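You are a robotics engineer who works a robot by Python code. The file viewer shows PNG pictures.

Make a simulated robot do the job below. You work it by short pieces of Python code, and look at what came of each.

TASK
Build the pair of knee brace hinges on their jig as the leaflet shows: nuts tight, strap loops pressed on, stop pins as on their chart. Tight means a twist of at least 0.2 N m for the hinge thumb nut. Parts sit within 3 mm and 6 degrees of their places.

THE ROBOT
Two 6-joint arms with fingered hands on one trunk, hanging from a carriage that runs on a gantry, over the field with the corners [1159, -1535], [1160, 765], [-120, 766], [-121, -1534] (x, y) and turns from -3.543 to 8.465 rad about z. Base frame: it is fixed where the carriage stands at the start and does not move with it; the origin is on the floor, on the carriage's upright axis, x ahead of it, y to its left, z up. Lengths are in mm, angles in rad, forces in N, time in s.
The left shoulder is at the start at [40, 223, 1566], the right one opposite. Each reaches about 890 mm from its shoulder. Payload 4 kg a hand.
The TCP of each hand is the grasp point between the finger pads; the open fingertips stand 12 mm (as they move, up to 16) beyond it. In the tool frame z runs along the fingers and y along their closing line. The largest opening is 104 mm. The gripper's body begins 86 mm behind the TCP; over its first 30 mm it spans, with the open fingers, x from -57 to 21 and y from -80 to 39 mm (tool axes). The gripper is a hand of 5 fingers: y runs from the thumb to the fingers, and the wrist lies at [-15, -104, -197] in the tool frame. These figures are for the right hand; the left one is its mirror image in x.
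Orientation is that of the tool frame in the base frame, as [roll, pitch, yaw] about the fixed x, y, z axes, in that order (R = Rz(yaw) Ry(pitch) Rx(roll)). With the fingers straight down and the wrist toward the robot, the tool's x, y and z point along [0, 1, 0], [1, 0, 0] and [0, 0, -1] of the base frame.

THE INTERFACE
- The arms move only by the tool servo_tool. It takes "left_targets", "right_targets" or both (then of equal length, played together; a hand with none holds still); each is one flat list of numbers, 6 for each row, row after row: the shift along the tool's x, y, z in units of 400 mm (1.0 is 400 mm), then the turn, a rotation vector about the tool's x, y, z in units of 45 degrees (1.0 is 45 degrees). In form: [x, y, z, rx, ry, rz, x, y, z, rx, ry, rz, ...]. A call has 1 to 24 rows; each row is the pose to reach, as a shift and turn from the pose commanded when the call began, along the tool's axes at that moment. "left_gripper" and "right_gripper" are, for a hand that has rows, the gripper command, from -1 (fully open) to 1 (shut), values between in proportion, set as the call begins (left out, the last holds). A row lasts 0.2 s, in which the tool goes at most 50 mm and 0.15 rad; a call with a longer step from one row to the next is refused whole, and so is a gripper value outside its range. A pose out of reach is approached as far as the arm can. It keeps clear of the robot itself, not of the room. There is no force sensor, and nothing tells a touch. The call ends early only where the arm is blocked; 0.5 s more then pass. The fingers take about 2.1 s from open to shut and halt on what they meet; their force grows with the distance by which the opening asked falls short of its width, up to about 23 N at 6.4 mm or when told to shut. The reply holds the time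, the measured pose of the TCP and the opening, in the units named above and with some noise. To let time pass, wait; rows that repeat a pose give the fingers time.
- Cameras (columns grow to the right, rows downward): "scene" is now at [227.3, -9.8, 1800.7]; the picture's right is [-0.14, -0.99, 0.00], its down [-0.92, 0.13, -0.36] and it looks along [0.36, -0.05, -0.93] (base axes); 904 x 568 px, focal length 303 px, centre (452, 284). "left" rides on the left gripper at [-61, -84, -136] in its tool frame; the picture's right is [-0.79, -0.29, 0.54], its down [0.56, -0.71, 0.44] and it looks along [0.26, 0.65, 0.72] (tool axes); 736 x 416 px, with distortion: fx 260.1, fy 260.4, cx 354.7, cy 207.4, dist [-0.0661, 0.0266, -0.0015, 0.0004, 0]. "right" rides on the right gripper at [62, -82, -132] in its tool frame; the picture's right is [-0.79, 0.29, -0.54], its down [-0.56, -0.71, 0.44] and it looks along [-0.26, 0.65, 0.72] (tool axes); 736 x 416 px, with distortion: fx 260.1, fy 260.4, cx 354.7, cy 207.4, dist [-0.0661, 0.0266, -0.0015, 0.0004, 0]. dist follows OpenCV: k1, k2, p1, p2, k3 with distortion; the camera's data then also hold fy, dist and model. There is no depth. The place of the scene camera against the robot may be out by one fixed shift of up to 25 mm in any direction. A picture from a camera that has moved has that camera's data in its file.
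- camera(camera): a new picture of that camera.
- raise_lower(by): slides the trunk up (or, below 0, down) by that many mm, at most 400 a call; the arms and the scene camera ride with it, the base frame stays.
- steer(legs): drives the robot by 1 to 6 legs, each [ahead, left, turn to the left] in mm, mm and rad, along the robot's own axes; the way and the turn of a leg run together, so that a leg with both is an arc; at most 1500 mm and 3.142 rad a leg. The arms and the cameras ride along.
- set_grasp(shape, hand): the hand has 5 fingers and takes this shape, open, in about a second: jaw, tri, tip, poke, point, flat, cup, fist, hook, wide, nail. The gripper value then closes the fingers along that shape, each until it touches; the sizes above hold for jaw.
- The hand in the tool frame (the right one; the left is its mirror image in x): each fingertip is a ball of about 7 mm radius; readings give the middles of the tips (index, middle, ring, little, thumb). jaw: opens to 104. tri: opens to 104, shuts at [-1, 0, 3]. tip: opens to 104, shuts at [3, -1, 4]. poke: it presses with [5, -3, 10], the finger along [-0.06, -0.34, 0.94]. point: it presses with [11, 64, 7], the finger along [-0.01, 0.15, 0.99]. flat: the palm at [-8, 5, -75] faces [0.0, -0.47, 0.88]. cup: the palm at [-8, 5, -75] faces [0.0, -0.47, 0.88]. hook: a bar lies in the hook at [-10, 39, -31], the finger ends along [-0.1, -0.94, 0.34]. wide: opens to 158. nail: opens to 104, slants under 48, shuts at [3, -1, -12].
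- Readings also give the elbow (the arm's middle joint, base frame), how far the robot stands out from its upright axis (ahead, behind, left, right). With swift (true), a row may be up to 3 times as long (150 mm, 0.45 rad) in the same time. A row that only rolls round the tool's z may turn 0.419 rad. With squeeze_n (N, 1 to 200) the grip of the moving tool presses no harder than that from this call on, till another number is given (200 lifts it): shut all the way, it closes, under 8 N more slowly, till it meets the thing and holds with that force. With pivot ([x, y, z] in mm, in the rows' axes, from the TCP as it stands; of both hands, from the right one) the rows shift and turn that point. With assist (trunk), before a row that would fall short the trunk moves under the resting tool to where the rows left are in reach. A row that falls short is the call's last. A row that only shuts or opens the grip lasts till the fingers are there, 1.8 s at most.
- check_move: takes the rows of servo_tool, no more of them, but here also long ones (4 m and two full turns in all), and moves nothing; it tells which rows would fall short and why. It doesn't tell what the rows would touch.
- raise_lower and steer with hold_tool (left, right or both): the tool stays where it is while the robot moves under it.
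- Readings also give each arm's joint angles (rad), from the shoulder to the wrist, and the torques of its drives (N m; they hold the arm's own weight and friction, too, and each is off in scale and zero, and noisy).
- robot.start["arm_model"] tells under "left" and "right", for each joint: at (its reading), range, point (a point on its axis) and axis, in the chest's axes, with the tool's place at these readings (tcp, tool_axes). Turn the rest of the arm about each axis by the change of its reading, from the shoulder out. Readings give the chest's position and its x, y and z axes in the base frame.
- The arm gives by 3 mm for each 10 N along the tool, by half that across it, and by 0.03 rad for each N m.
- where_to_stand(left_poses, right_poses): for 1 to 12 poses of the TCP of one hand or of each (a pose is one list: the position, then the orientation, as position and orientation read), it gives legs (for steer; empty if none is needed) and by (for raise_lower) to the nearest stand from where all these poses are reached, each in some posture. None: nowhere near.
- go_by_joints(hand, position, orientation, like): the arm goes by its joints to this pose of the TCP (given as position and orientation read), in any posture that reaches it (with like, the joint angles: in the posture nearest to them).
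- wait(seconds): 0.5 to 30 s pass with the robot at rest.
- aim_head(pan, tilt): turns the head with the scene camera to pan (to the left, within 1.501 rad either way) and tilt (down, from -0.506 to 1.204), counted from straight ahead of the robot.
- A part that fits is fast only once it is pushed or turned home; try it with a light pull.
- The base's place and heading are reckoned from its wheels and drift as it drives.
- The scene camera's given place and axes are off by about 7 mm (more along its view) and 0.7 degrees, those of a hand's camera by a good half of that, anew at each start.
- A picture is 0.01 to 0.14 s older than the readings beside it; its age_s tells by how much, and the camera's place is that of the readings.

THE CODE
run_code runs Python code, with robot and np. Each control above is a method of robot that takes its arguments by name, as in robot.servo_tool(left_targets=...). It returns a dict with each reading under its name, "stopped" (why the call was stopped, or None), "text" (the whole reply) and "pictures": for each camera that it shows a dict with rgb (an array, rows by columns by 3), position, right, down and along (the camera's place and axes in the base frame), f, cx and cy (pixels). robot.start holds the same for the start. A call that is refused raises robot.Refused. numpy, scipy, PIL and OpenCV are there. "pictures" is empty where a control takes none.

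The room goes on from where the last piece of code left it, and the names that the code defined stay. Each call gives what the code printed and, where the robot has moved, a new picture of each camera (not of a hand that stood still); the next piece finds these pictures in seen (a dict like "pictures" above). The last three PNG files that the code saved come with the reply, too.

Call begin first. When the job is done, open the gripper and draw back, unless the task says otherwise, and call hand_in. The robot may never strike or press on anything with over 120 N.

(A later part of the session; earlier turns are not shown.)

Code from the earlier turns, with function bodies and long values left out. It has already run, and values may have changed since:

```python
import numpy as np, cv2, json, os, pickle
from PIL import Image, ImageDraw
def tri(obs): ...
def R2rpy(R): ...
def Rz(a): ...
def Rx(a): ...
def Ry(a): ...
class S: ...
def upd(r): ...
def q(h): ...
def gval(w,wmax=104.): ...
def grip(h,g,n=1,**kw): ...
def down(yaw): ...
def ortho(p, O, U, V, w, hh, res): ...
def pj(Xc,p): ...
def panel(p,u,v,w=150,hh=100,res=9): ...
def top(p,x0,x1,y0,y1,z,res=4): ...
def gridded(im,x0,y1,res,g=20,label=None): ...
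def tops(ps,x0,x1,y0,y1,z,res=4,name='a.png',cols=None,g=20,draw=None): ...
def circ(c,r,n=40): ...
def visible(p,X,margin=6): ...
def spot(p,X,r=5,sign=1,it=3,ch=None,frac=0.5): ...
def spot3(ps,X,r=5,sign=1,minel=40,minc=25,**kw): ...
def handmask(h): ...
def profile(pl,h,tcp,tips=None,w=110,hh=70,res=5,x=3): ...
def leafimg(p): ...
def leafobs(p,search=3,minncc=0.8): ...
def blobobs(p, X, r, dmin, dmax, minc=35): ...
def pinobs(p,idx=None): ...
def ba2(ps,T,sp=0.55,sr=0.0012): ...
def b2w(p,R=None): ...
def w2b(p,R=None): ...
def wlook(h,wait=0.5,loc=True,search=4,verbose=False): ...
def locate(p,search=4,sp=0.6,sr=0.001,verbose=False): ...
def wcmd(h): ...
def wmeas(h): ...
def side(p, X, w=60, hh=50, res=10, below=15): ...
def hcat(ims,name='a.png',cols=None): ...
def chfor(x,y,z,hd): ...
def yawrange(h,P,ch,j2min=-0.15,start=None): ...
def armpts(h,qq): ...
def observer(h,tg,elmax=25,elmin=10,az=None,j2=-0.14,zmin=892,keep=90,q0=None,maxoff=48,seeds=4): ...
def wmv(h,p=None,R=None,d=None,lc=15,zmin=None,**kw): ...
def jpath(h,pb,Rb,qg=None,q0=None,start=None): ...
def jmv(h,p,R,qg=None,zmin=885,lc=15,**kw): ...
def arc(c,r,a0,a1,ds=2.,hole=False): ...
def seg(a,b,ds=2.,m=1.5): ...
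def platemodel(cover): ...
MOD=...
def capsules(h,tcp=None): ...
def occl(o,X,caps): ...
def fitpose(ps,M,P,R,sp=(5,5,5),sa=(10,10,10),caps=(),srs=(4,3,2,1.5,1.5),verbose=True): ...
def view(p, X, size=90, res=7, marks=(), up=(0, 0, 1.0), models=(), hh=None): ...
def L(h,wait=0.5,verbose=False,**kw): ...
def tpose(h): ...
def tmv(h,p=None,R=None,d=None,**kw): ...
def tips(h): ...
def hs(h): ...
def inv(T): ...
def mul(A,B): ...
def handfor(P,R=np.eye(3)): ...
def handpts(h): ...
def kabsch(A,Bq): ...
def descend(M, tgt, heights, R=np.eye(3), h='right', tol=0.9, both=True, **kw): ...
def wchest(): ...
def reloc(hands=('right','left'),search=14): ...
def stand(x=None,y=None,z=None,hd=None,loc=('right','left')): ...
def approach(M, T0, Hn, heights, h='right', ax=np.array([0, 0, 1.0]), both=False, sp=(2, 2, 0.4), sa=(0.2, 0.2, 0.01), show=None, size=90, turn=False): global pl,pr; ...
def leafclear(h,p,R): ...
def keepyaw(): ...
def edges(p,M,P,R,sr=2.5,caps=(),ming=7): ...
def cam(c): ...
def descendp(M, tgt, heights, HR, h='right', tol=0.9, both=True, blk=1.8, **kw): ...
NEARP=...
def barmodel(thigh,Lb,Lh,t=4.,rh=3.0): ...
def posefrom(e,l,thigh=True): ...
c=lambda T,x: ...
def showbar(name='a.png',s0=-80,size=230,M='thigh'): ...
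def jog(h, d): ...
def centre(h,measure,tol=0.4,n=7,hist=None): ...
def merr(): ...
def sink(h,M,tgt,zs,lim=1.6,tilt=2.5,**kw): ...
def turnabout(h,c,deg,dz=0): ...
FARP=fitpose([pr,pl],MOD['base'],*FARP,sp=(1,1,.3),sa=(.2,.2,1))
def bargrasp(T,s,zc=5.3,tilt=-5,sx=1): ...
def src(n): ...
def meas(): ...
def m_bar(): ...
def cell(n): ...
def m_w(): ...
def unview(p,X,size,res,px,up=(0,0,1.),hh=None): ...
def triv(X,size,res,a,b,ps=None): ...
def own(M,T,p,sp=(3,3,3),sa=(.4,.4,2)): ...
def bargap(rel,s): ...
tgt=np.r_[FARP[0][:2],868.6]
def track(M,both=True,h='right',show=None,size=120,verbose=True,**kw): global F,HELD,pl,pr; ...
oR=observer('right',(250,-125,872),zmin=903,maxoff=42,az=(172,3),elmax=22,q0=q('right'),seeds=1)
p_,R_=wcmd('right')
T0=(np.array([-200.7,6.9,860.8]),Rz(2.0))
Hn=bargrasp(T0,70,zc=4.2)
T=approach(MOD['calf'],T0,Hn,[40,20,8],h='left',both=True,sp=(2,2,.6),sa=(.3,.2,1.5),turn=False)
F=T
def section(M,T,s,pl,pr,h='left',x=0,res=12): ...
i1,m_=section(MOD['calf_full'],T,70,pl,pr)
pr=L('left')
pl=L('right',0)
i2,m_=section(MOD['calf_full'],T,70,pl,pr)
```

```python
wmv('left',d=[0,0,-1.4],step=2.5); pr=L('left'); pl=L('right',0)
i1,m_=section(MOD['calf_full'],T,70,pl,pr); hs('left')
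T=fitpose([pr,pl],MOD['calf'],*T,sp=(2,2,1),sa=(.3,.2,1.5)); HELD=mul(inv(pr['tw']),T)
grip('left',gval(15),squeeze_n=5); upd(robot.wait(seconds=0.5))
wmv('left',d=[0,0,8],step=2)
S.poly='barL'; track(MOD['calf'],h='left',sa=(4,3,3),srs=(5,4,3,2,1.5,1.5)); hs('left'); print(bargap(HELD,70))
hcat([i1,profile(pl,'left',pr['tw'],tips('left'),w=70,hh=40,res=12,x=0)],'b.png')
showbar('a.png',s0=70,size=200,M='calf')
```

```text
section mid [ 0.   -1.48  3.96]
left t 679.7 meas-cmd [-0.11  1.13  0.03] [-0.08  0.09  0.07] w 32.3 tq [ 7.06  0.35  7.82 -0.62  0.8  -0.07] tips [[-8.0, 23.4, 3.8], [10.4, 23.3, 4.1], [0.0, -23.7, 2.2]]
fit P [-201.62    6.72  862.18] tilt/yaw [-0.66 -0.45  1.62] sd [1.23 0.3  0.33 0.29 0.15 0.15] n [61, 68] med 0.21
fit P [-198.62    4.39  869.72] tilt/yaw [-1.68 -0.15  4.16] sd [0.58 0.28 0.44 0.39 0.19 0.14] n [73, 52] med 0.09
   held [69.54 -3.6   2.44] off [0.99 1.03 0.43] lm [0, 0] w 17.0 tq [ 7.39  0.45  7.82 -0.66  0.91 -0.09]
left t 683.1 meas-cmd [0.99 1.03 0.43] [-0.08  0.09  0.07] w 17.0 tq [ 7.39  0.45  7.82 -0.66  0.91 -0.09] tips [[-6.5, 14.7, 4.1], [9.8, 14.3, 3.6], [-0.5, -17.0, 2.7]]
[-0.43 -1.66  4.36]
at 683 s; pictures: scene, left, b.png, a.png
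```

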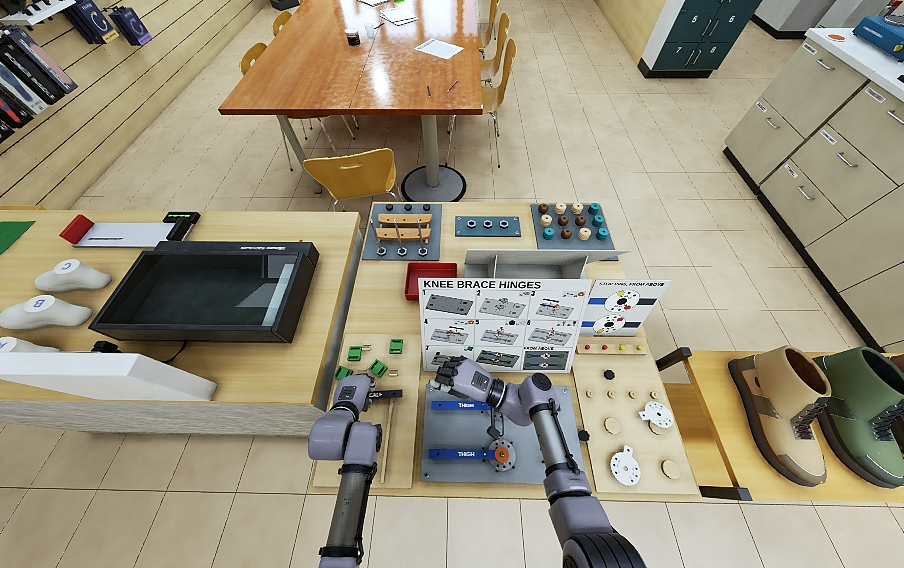

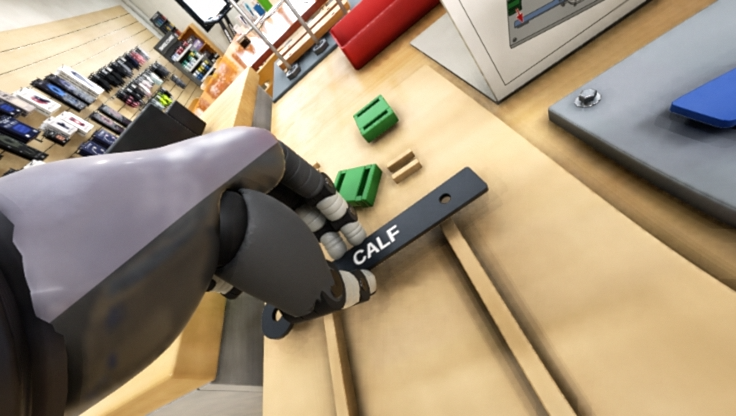

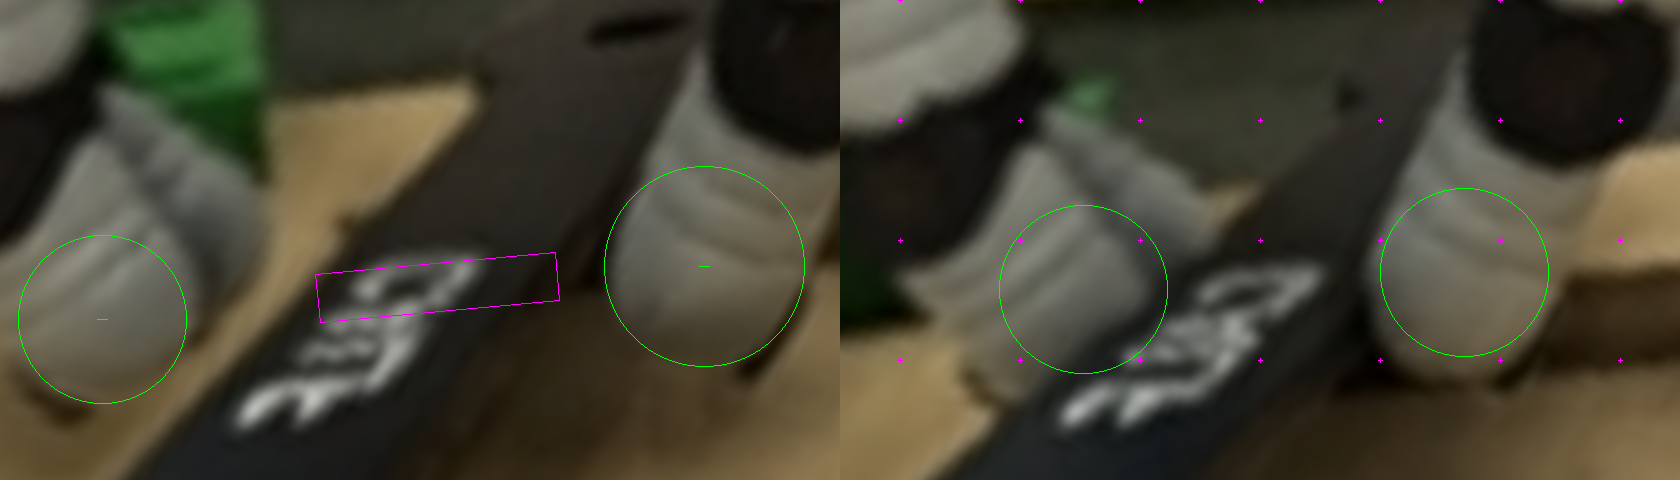

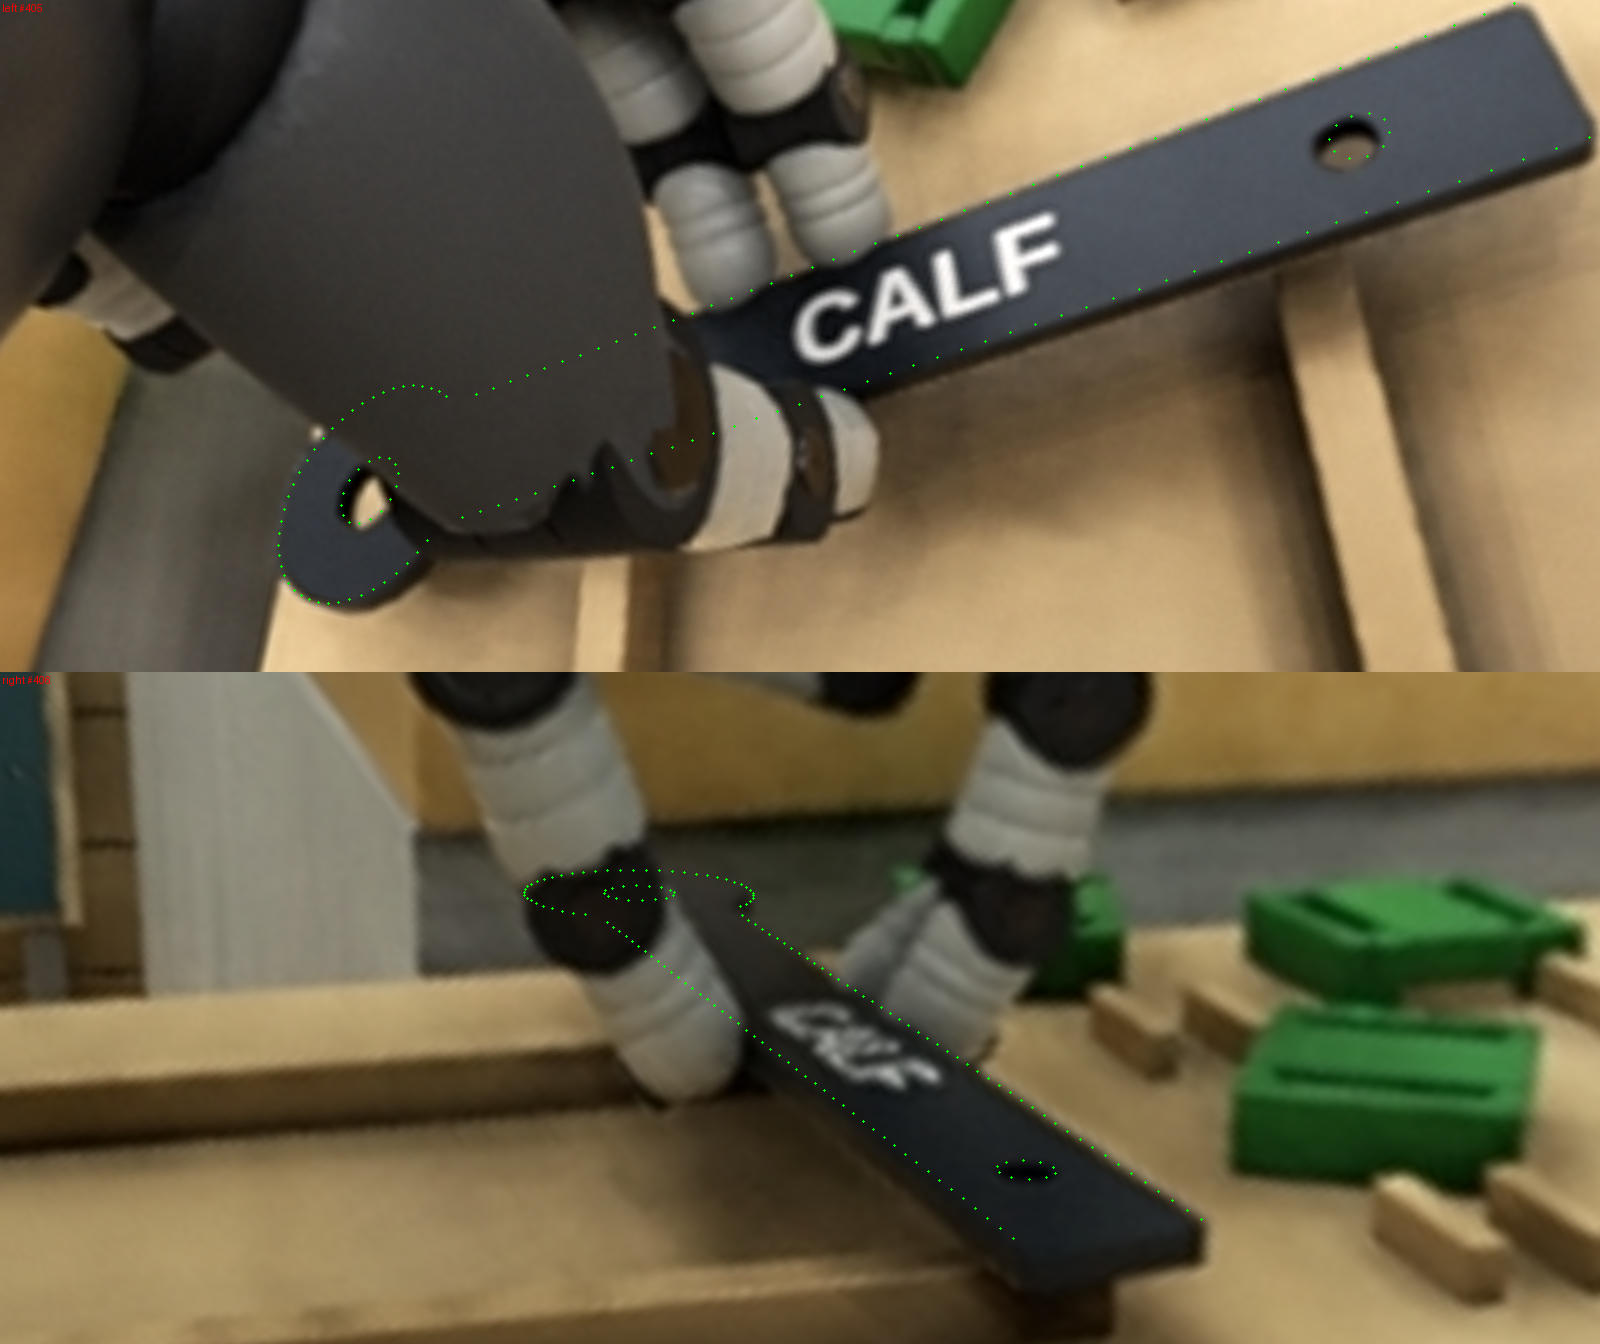

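```python
wmv('left',d=[0,0,32],step=8)
stand(514,-500,1490)
track(MOD['calf'],h='left',sp=(3,3,3),sa=(4,3,3),srs=(5,4,3,2,1.5,1.5)); print(bargap(HELD,70))
if S.r['left_width']>15.5:
    tgt=np.r_[219.4,-125.2,868.5]
    tmv('left',*handfor(tgt+[0,0,30]),step=15); track(MOD['calf'],h='left',sa=(4,3,3)); print(bargap(HELD,70))
    B=fitpose([pr,pl],MOD['base'],*NEARP,sp=(1,1,.3),sa=(.2,.2,1))
showbar('a.png',s0=70,size=200,M='calf')
```

```text
stand [ 516.23 -500.   1490.5 ] hd 89.73
  reloc right n 29 med 0.07 dp [ 0.03 -0.1   0.03] [-0.01 -0.05 -0.  ]
  reloc left n 53 med 0.05 dp [-0.51 -0.19 -1.56] [ 0.06 -0.09  0.01]
  WB yaw -0.11 shift at the jig [-0.07  0.32 -0.57] chest [ 516.02 -500.14 1489.73]
fit P [185.25 -65.73 900.16] tilt/yaw [-0.54 -0.81  3.98] sd [0.28 0.15 0.19 0.29 0.09 0.08] n [59, 72] med 0.07
   held [70.46 -3.11  4.13] off [-0.18  0.01 -0.69] lm [53, 28] w 17.3 tq [ 7.13  0.66  8.26 -0.74  0.85 -0.04]
[ 0.48 -0.91  5.34]
fit P [ 219.82 -122.87  899.52] tilt/yaw [-0.17  0.87 -1.22] sd [0.22 0.13 0.13 0.33 0.09 0.07] n [74, 61] med 0.15
   held [70.1  -0.78  3.47] off [-0.23  0.11 -0.23] lm [63, 28] w 17.4 tq [ 4.07 -0.49  7.95 -0.65  0.88 -0.01]
[ 0.11 -0.21  5.91]
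fit P [ 219.97 -125.41  858.08] tilt/yaw [ 0.02 -0.39 -0.58] sd [0.09 0.06 0.08 0.14 0.11 0.17] n [137, 127] med 0.23
at 691 s; pictures: scene, right, left, a.png
```

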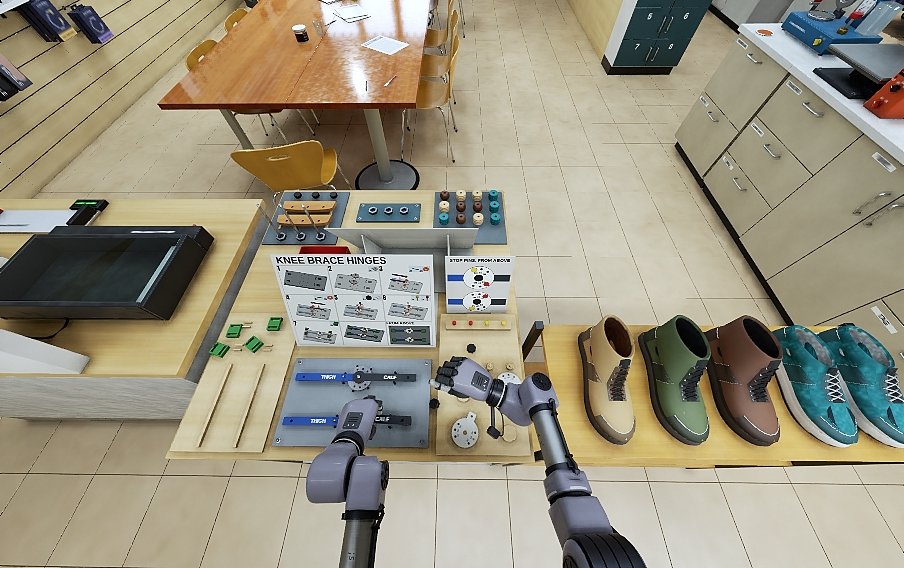

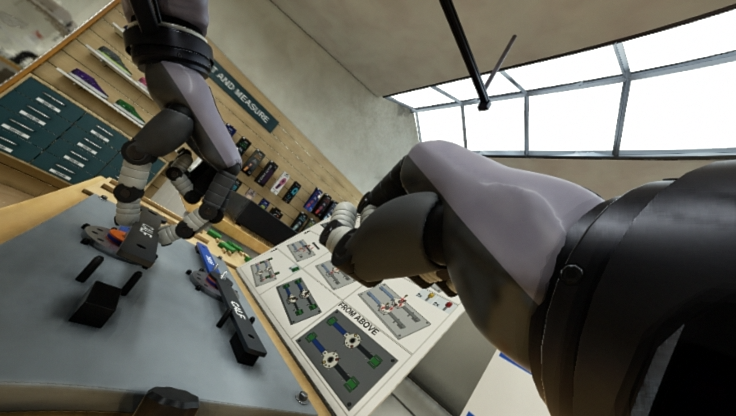

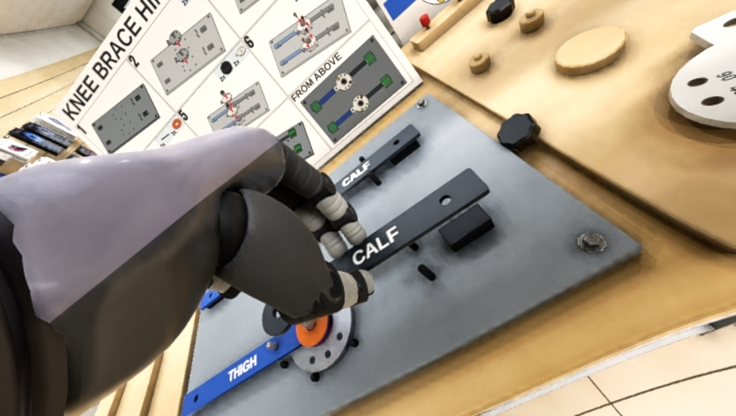

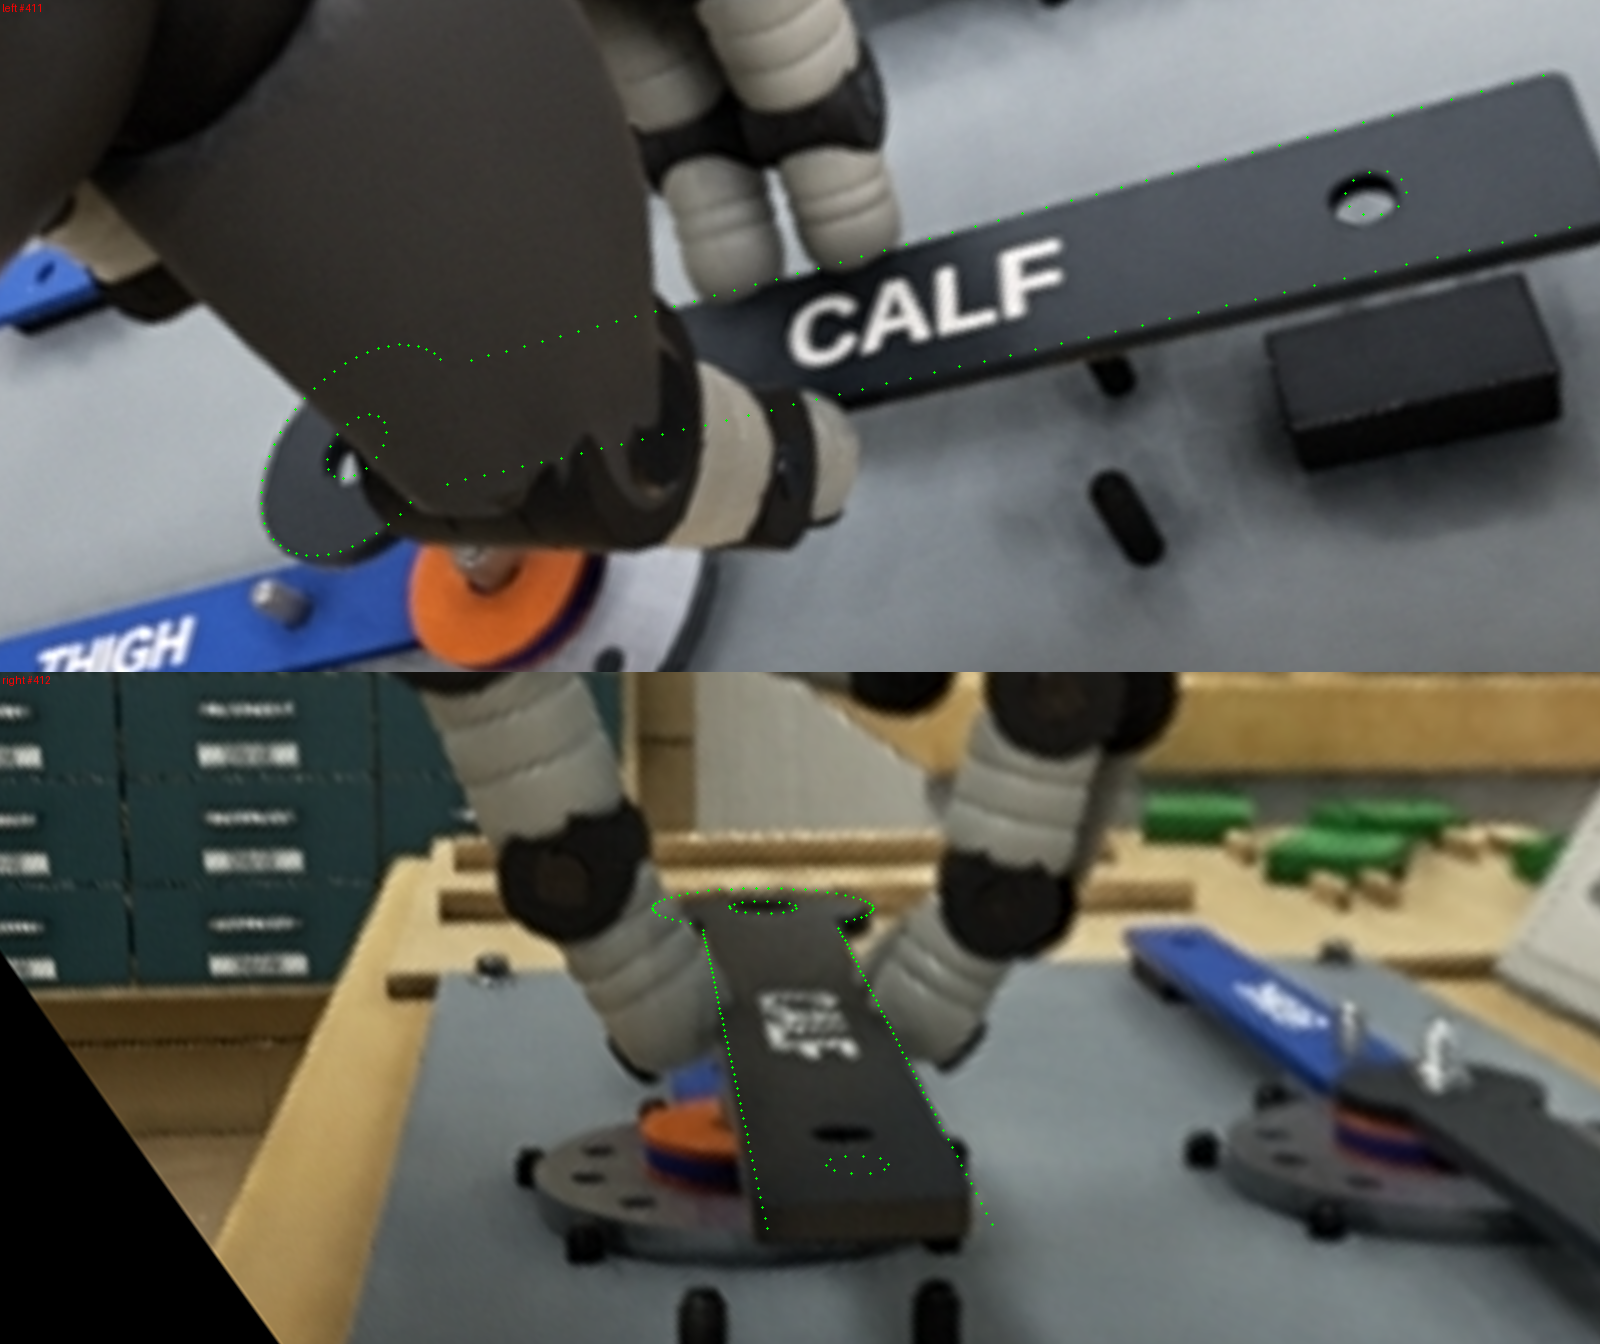

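```python
E_=MOD['calf_full']['E'].copy(); E_[E_[:,0]>159.5,0]=159.3; MOD['calf']=dict(MOD['calf_full'],E=E_,holemin=0.5)
F=fitpose([pr,pl],MOD['calf'],F[0]+[0,-1,0],Rz(-1.)@Ry(-.3),sp=(3,3,3),sa=(4,3,3),srs=(5,4,3,2,1.5,1.5)); HELD=mul(inv(pr['tw']),F); print(HELD[0],bargap(HELD,70))
showbar('a.png',s0=70,size=200,M='calf')
```

```text
fit P [ 219.44 -122.75  899.34] tilt/yaw [-0.05  0.77 -1.29] sd [0.08 0.09 0.09 0.32 0.07 0.06] n [94, 62] med 0.18
[70.47 -0.69  3.67] [ 0.49 -0.18  5.98]
at 691 s; pictures: a.png
```

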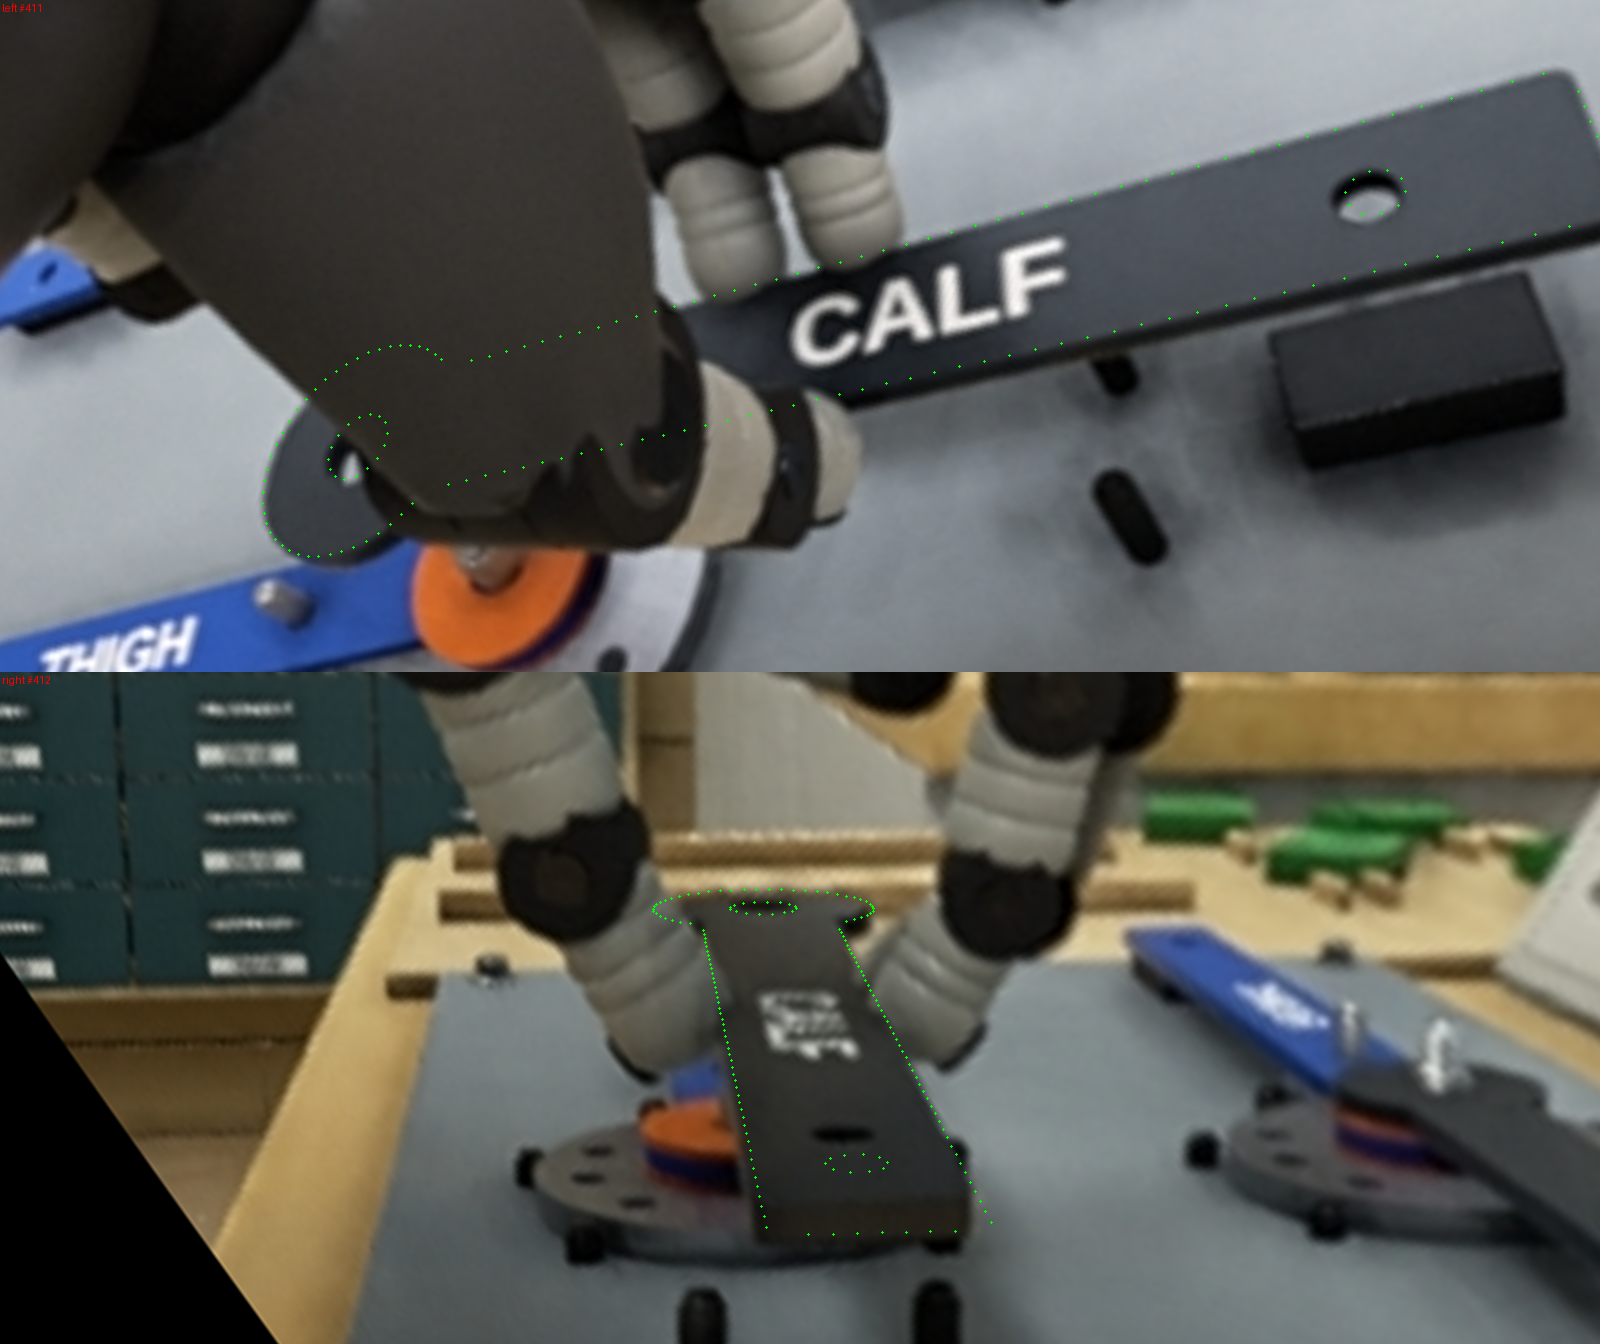

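```python
Xc=F[0]+F[1]@[70,0,0]
def uvb(p,px): return unview(p,Xc,200,8,px,up=(0,1.,0) if p is pr else (0,0,1.),hh=84)
Xt,e_=tri([(pr,uvb(pr,(1368,196))),(pl,uvb(pl,(843,1133-672)))]); print(Xt,e_)
Xe,e_=tri([(pr,uvb(pr,(358,447))),(pl,uvb(pl,(763,907-672)))]); print(Xe,e_,np.linalg.norm(Xt-Xe))
d_=Xt-Xe; R0_=Rz(np.degrees(np.arctan2(d_[1],d_[0])))@Ry(-np.degrees(np.arctan2(d_[2],d_[0]))); print(np.degrees(R2rpy(R0_)))
F=fitpose([pr,pl],MOD['calf'],Xe,R0_,sp=(1,1,1),sa=(3,1,1),srs=(2,1.5,1.5)); HELD=mul(inv(pr['tw']),F); print(HELD[0],bargap(HELD,70))
showbar('a.png',s0=70,size=200,M='calf')
```

```text
[ 356.43 -127.44  900.  ] [0.8, 0.84]
[ 219.59 -122.9   899.49] [0.1, 0.08] 136.92494328456385
[ 0.   -0.21 -1.9 ]
fit P [ 219.44 -122.74  899.33] tilt/yaw [-0.04  0.76 -1.3 ] sd [0.08 0.09 0.09 0.32 0.07 0.06] n [94, 63] med 0.17
[70.48 -0.68  3.67] [ 0.49 -0.19  5.96]
at 691 s; pictures: a.png
```

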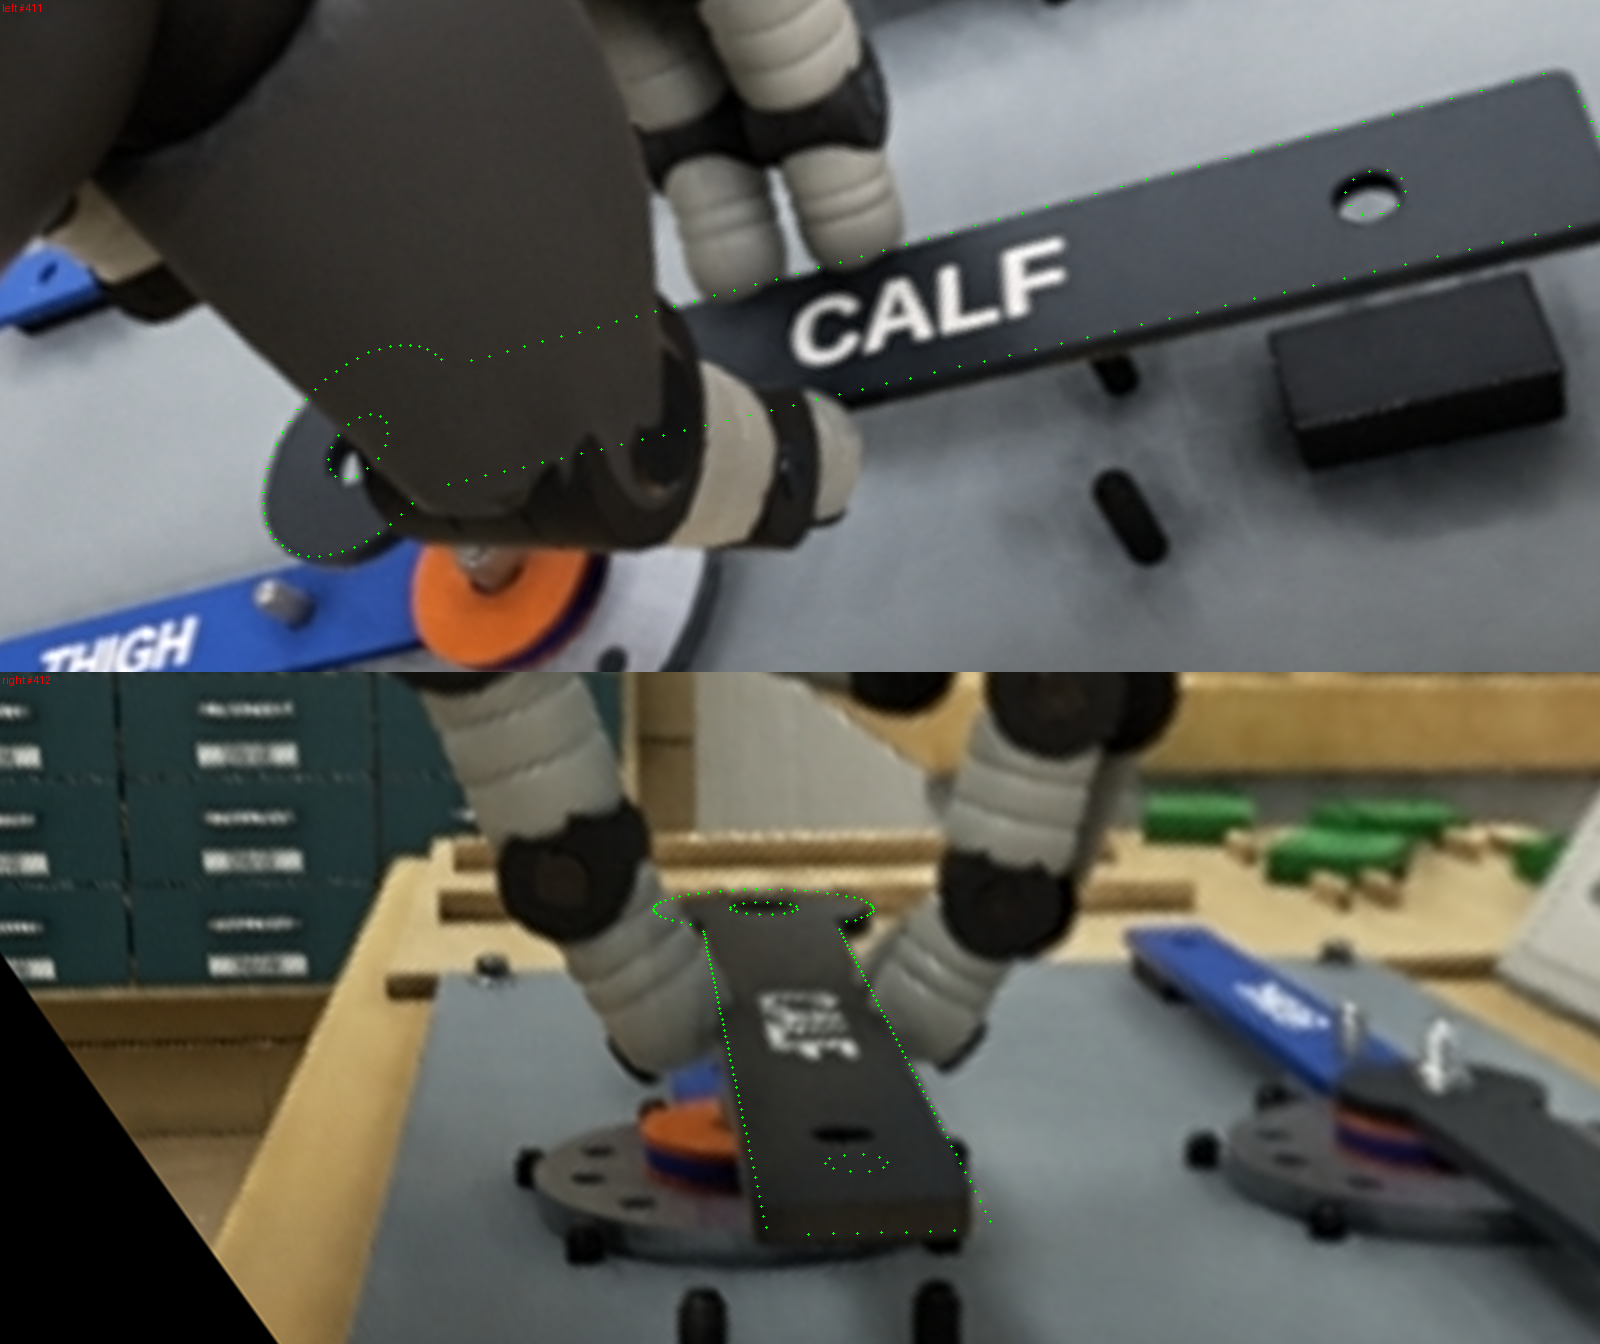

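```python
F=(np.array([219.5,-122.8,899.4]),Rz(-1.6)@Ry(.3)); HELD=mul(inv(pr['tw']),F)
tgt=np.array([219.7,-125.3,868.6])
tmv('left',*handfor(tgt+[0,0,17]),step=4); track(MOD['calf'],h='left',sa=(4,2,2)); print(bargap(HELD,70),F[0]-tgt,(F[0]+F[1]@[100,0,0])-tgt)
showbar('a.png',s0=70,size=200,M='calf')
```

```text
fit P [ 220.6 -127.9  884.9] tilt/yaw [0.9  0.84 2.82] sd [0.09 0.1  0.09 0.32 0.09 0.07] n [100, 70] med 0.22
   held [69.57 -3.86  3.5 ] off [-0.13  0.49 -1.15] lm [62, 28] w 18.1 tq [ 3.75 -1.24  7.85 -0.62  0.81  0.01]
[-0.31 -0.15  6.15] [ 0.9 -2.6 16.3] [100.77   2.32  14.83]
at 693 s; pictures: scene, left, a.png
```

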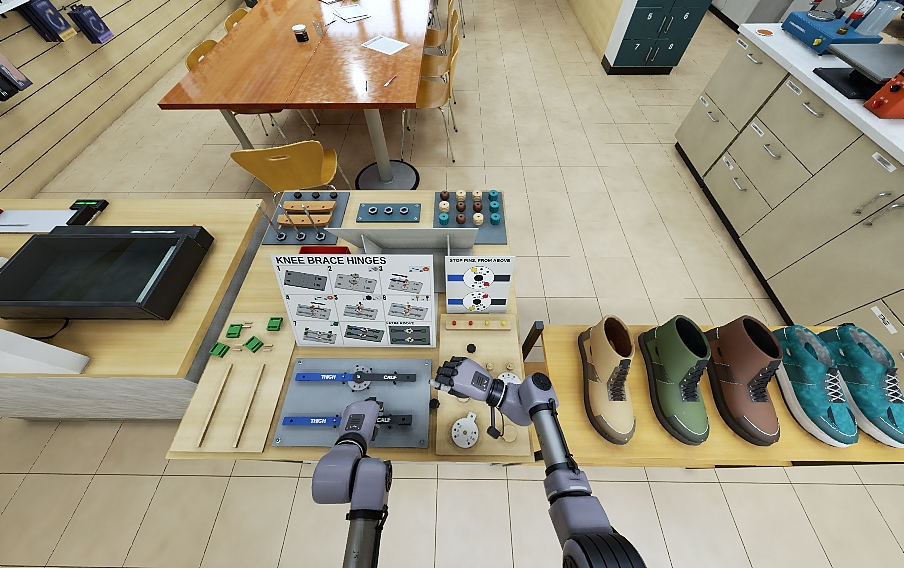

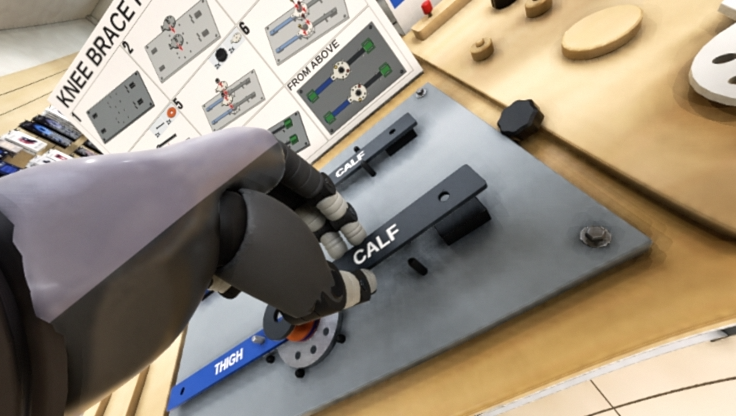

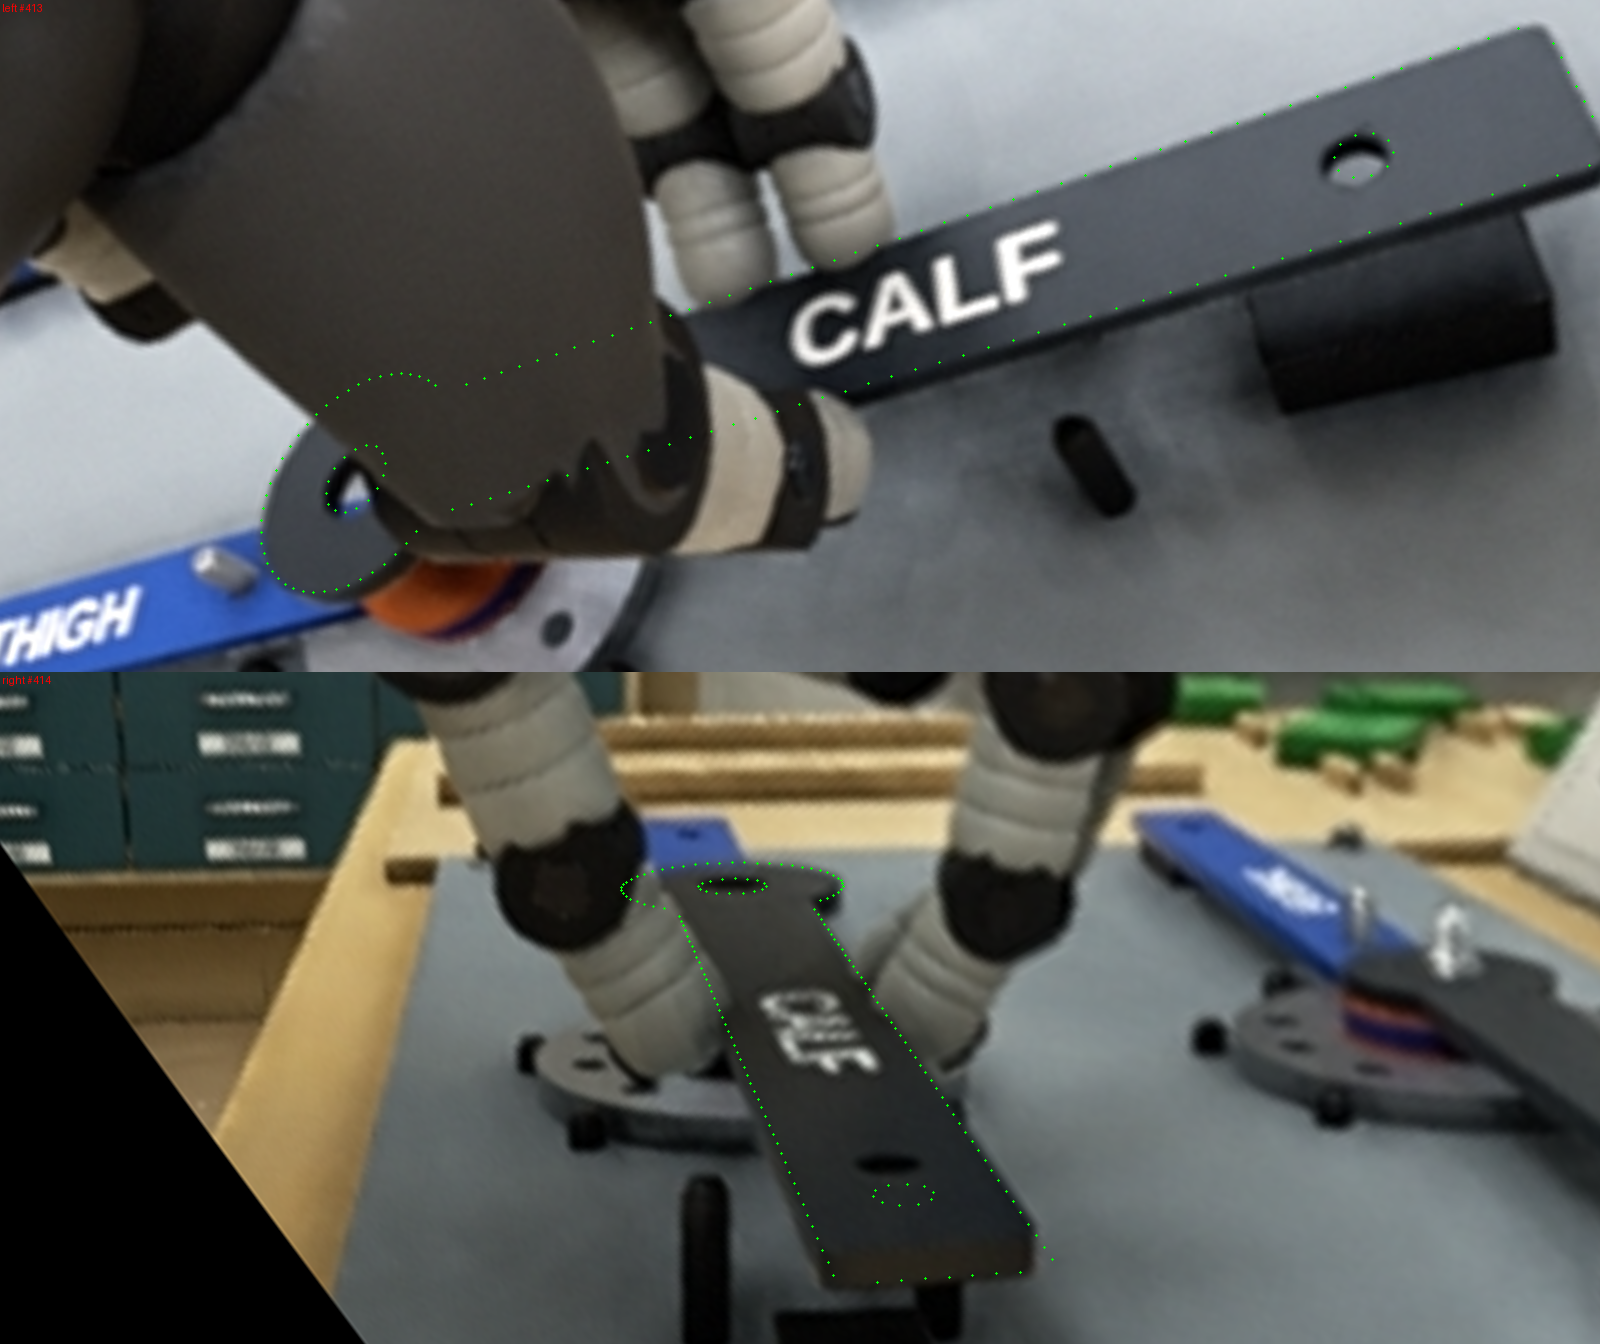

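```python
def rep():
    track(MOD['calf'],h='left',sa=(4,2,2),verbose=False); e=F[0]-tgt; t=F[0]+F[1]@[100,0,0]-tgt
    print('eye',e,'at pins',t[1:],'held',HELD[0],'w',S.r['left_width']); return e,t
p_,R_=wcmd('left')
turnabout('left',F[0]+F[1]@[52,0,0],-2.1); wmv('left',d=[-1.1,0,-1.5])
e,t=rep()
for k in range(3):
    if np.hypot(*e[:2])<1.6 and abs(t[1])<1.6: break
    yaw_=np.degrees(np.arctan2(t[1]-e[1],100))
    if abs(yaw_)>1.2: turnabout('left',F[0]+F[1]@[50,0,0],-yaw_*.7)
    if abs(e[0])>1 or abs(e[1]+t[1])/2>0.8: jog('left',[-e[0] if abs(e[0])>1 else 0,-(e[1]+t[1])/2 if abs(e[1]+t[1])/2>.8 else 0])
    e,t=rep()
if np.hypot(*e[:2])<1.6 and abs(t[1])<1.6:
    wmv('left',d=[0,0,8.5-e[2]],step=2); e,t=rep()
showbar('a.png',s0=70,size=200,M='calf')
```

```text
eye [-1.82  0.98 15.2 ] at pins [-1.09 13.64] held [70.96 -1.27  4.14] w 18.4
eye [-0.35  0.37 14.84] at pins [-0.93 13.66] held [70.77 -2.01  4.27] w 17.5
eye [0.53 0.33 8.36] at pins [-0.82  7.03] held [70.11 -2.18  3.87] w 17.5
at 697 s; pictures: scene, left, a.png
```

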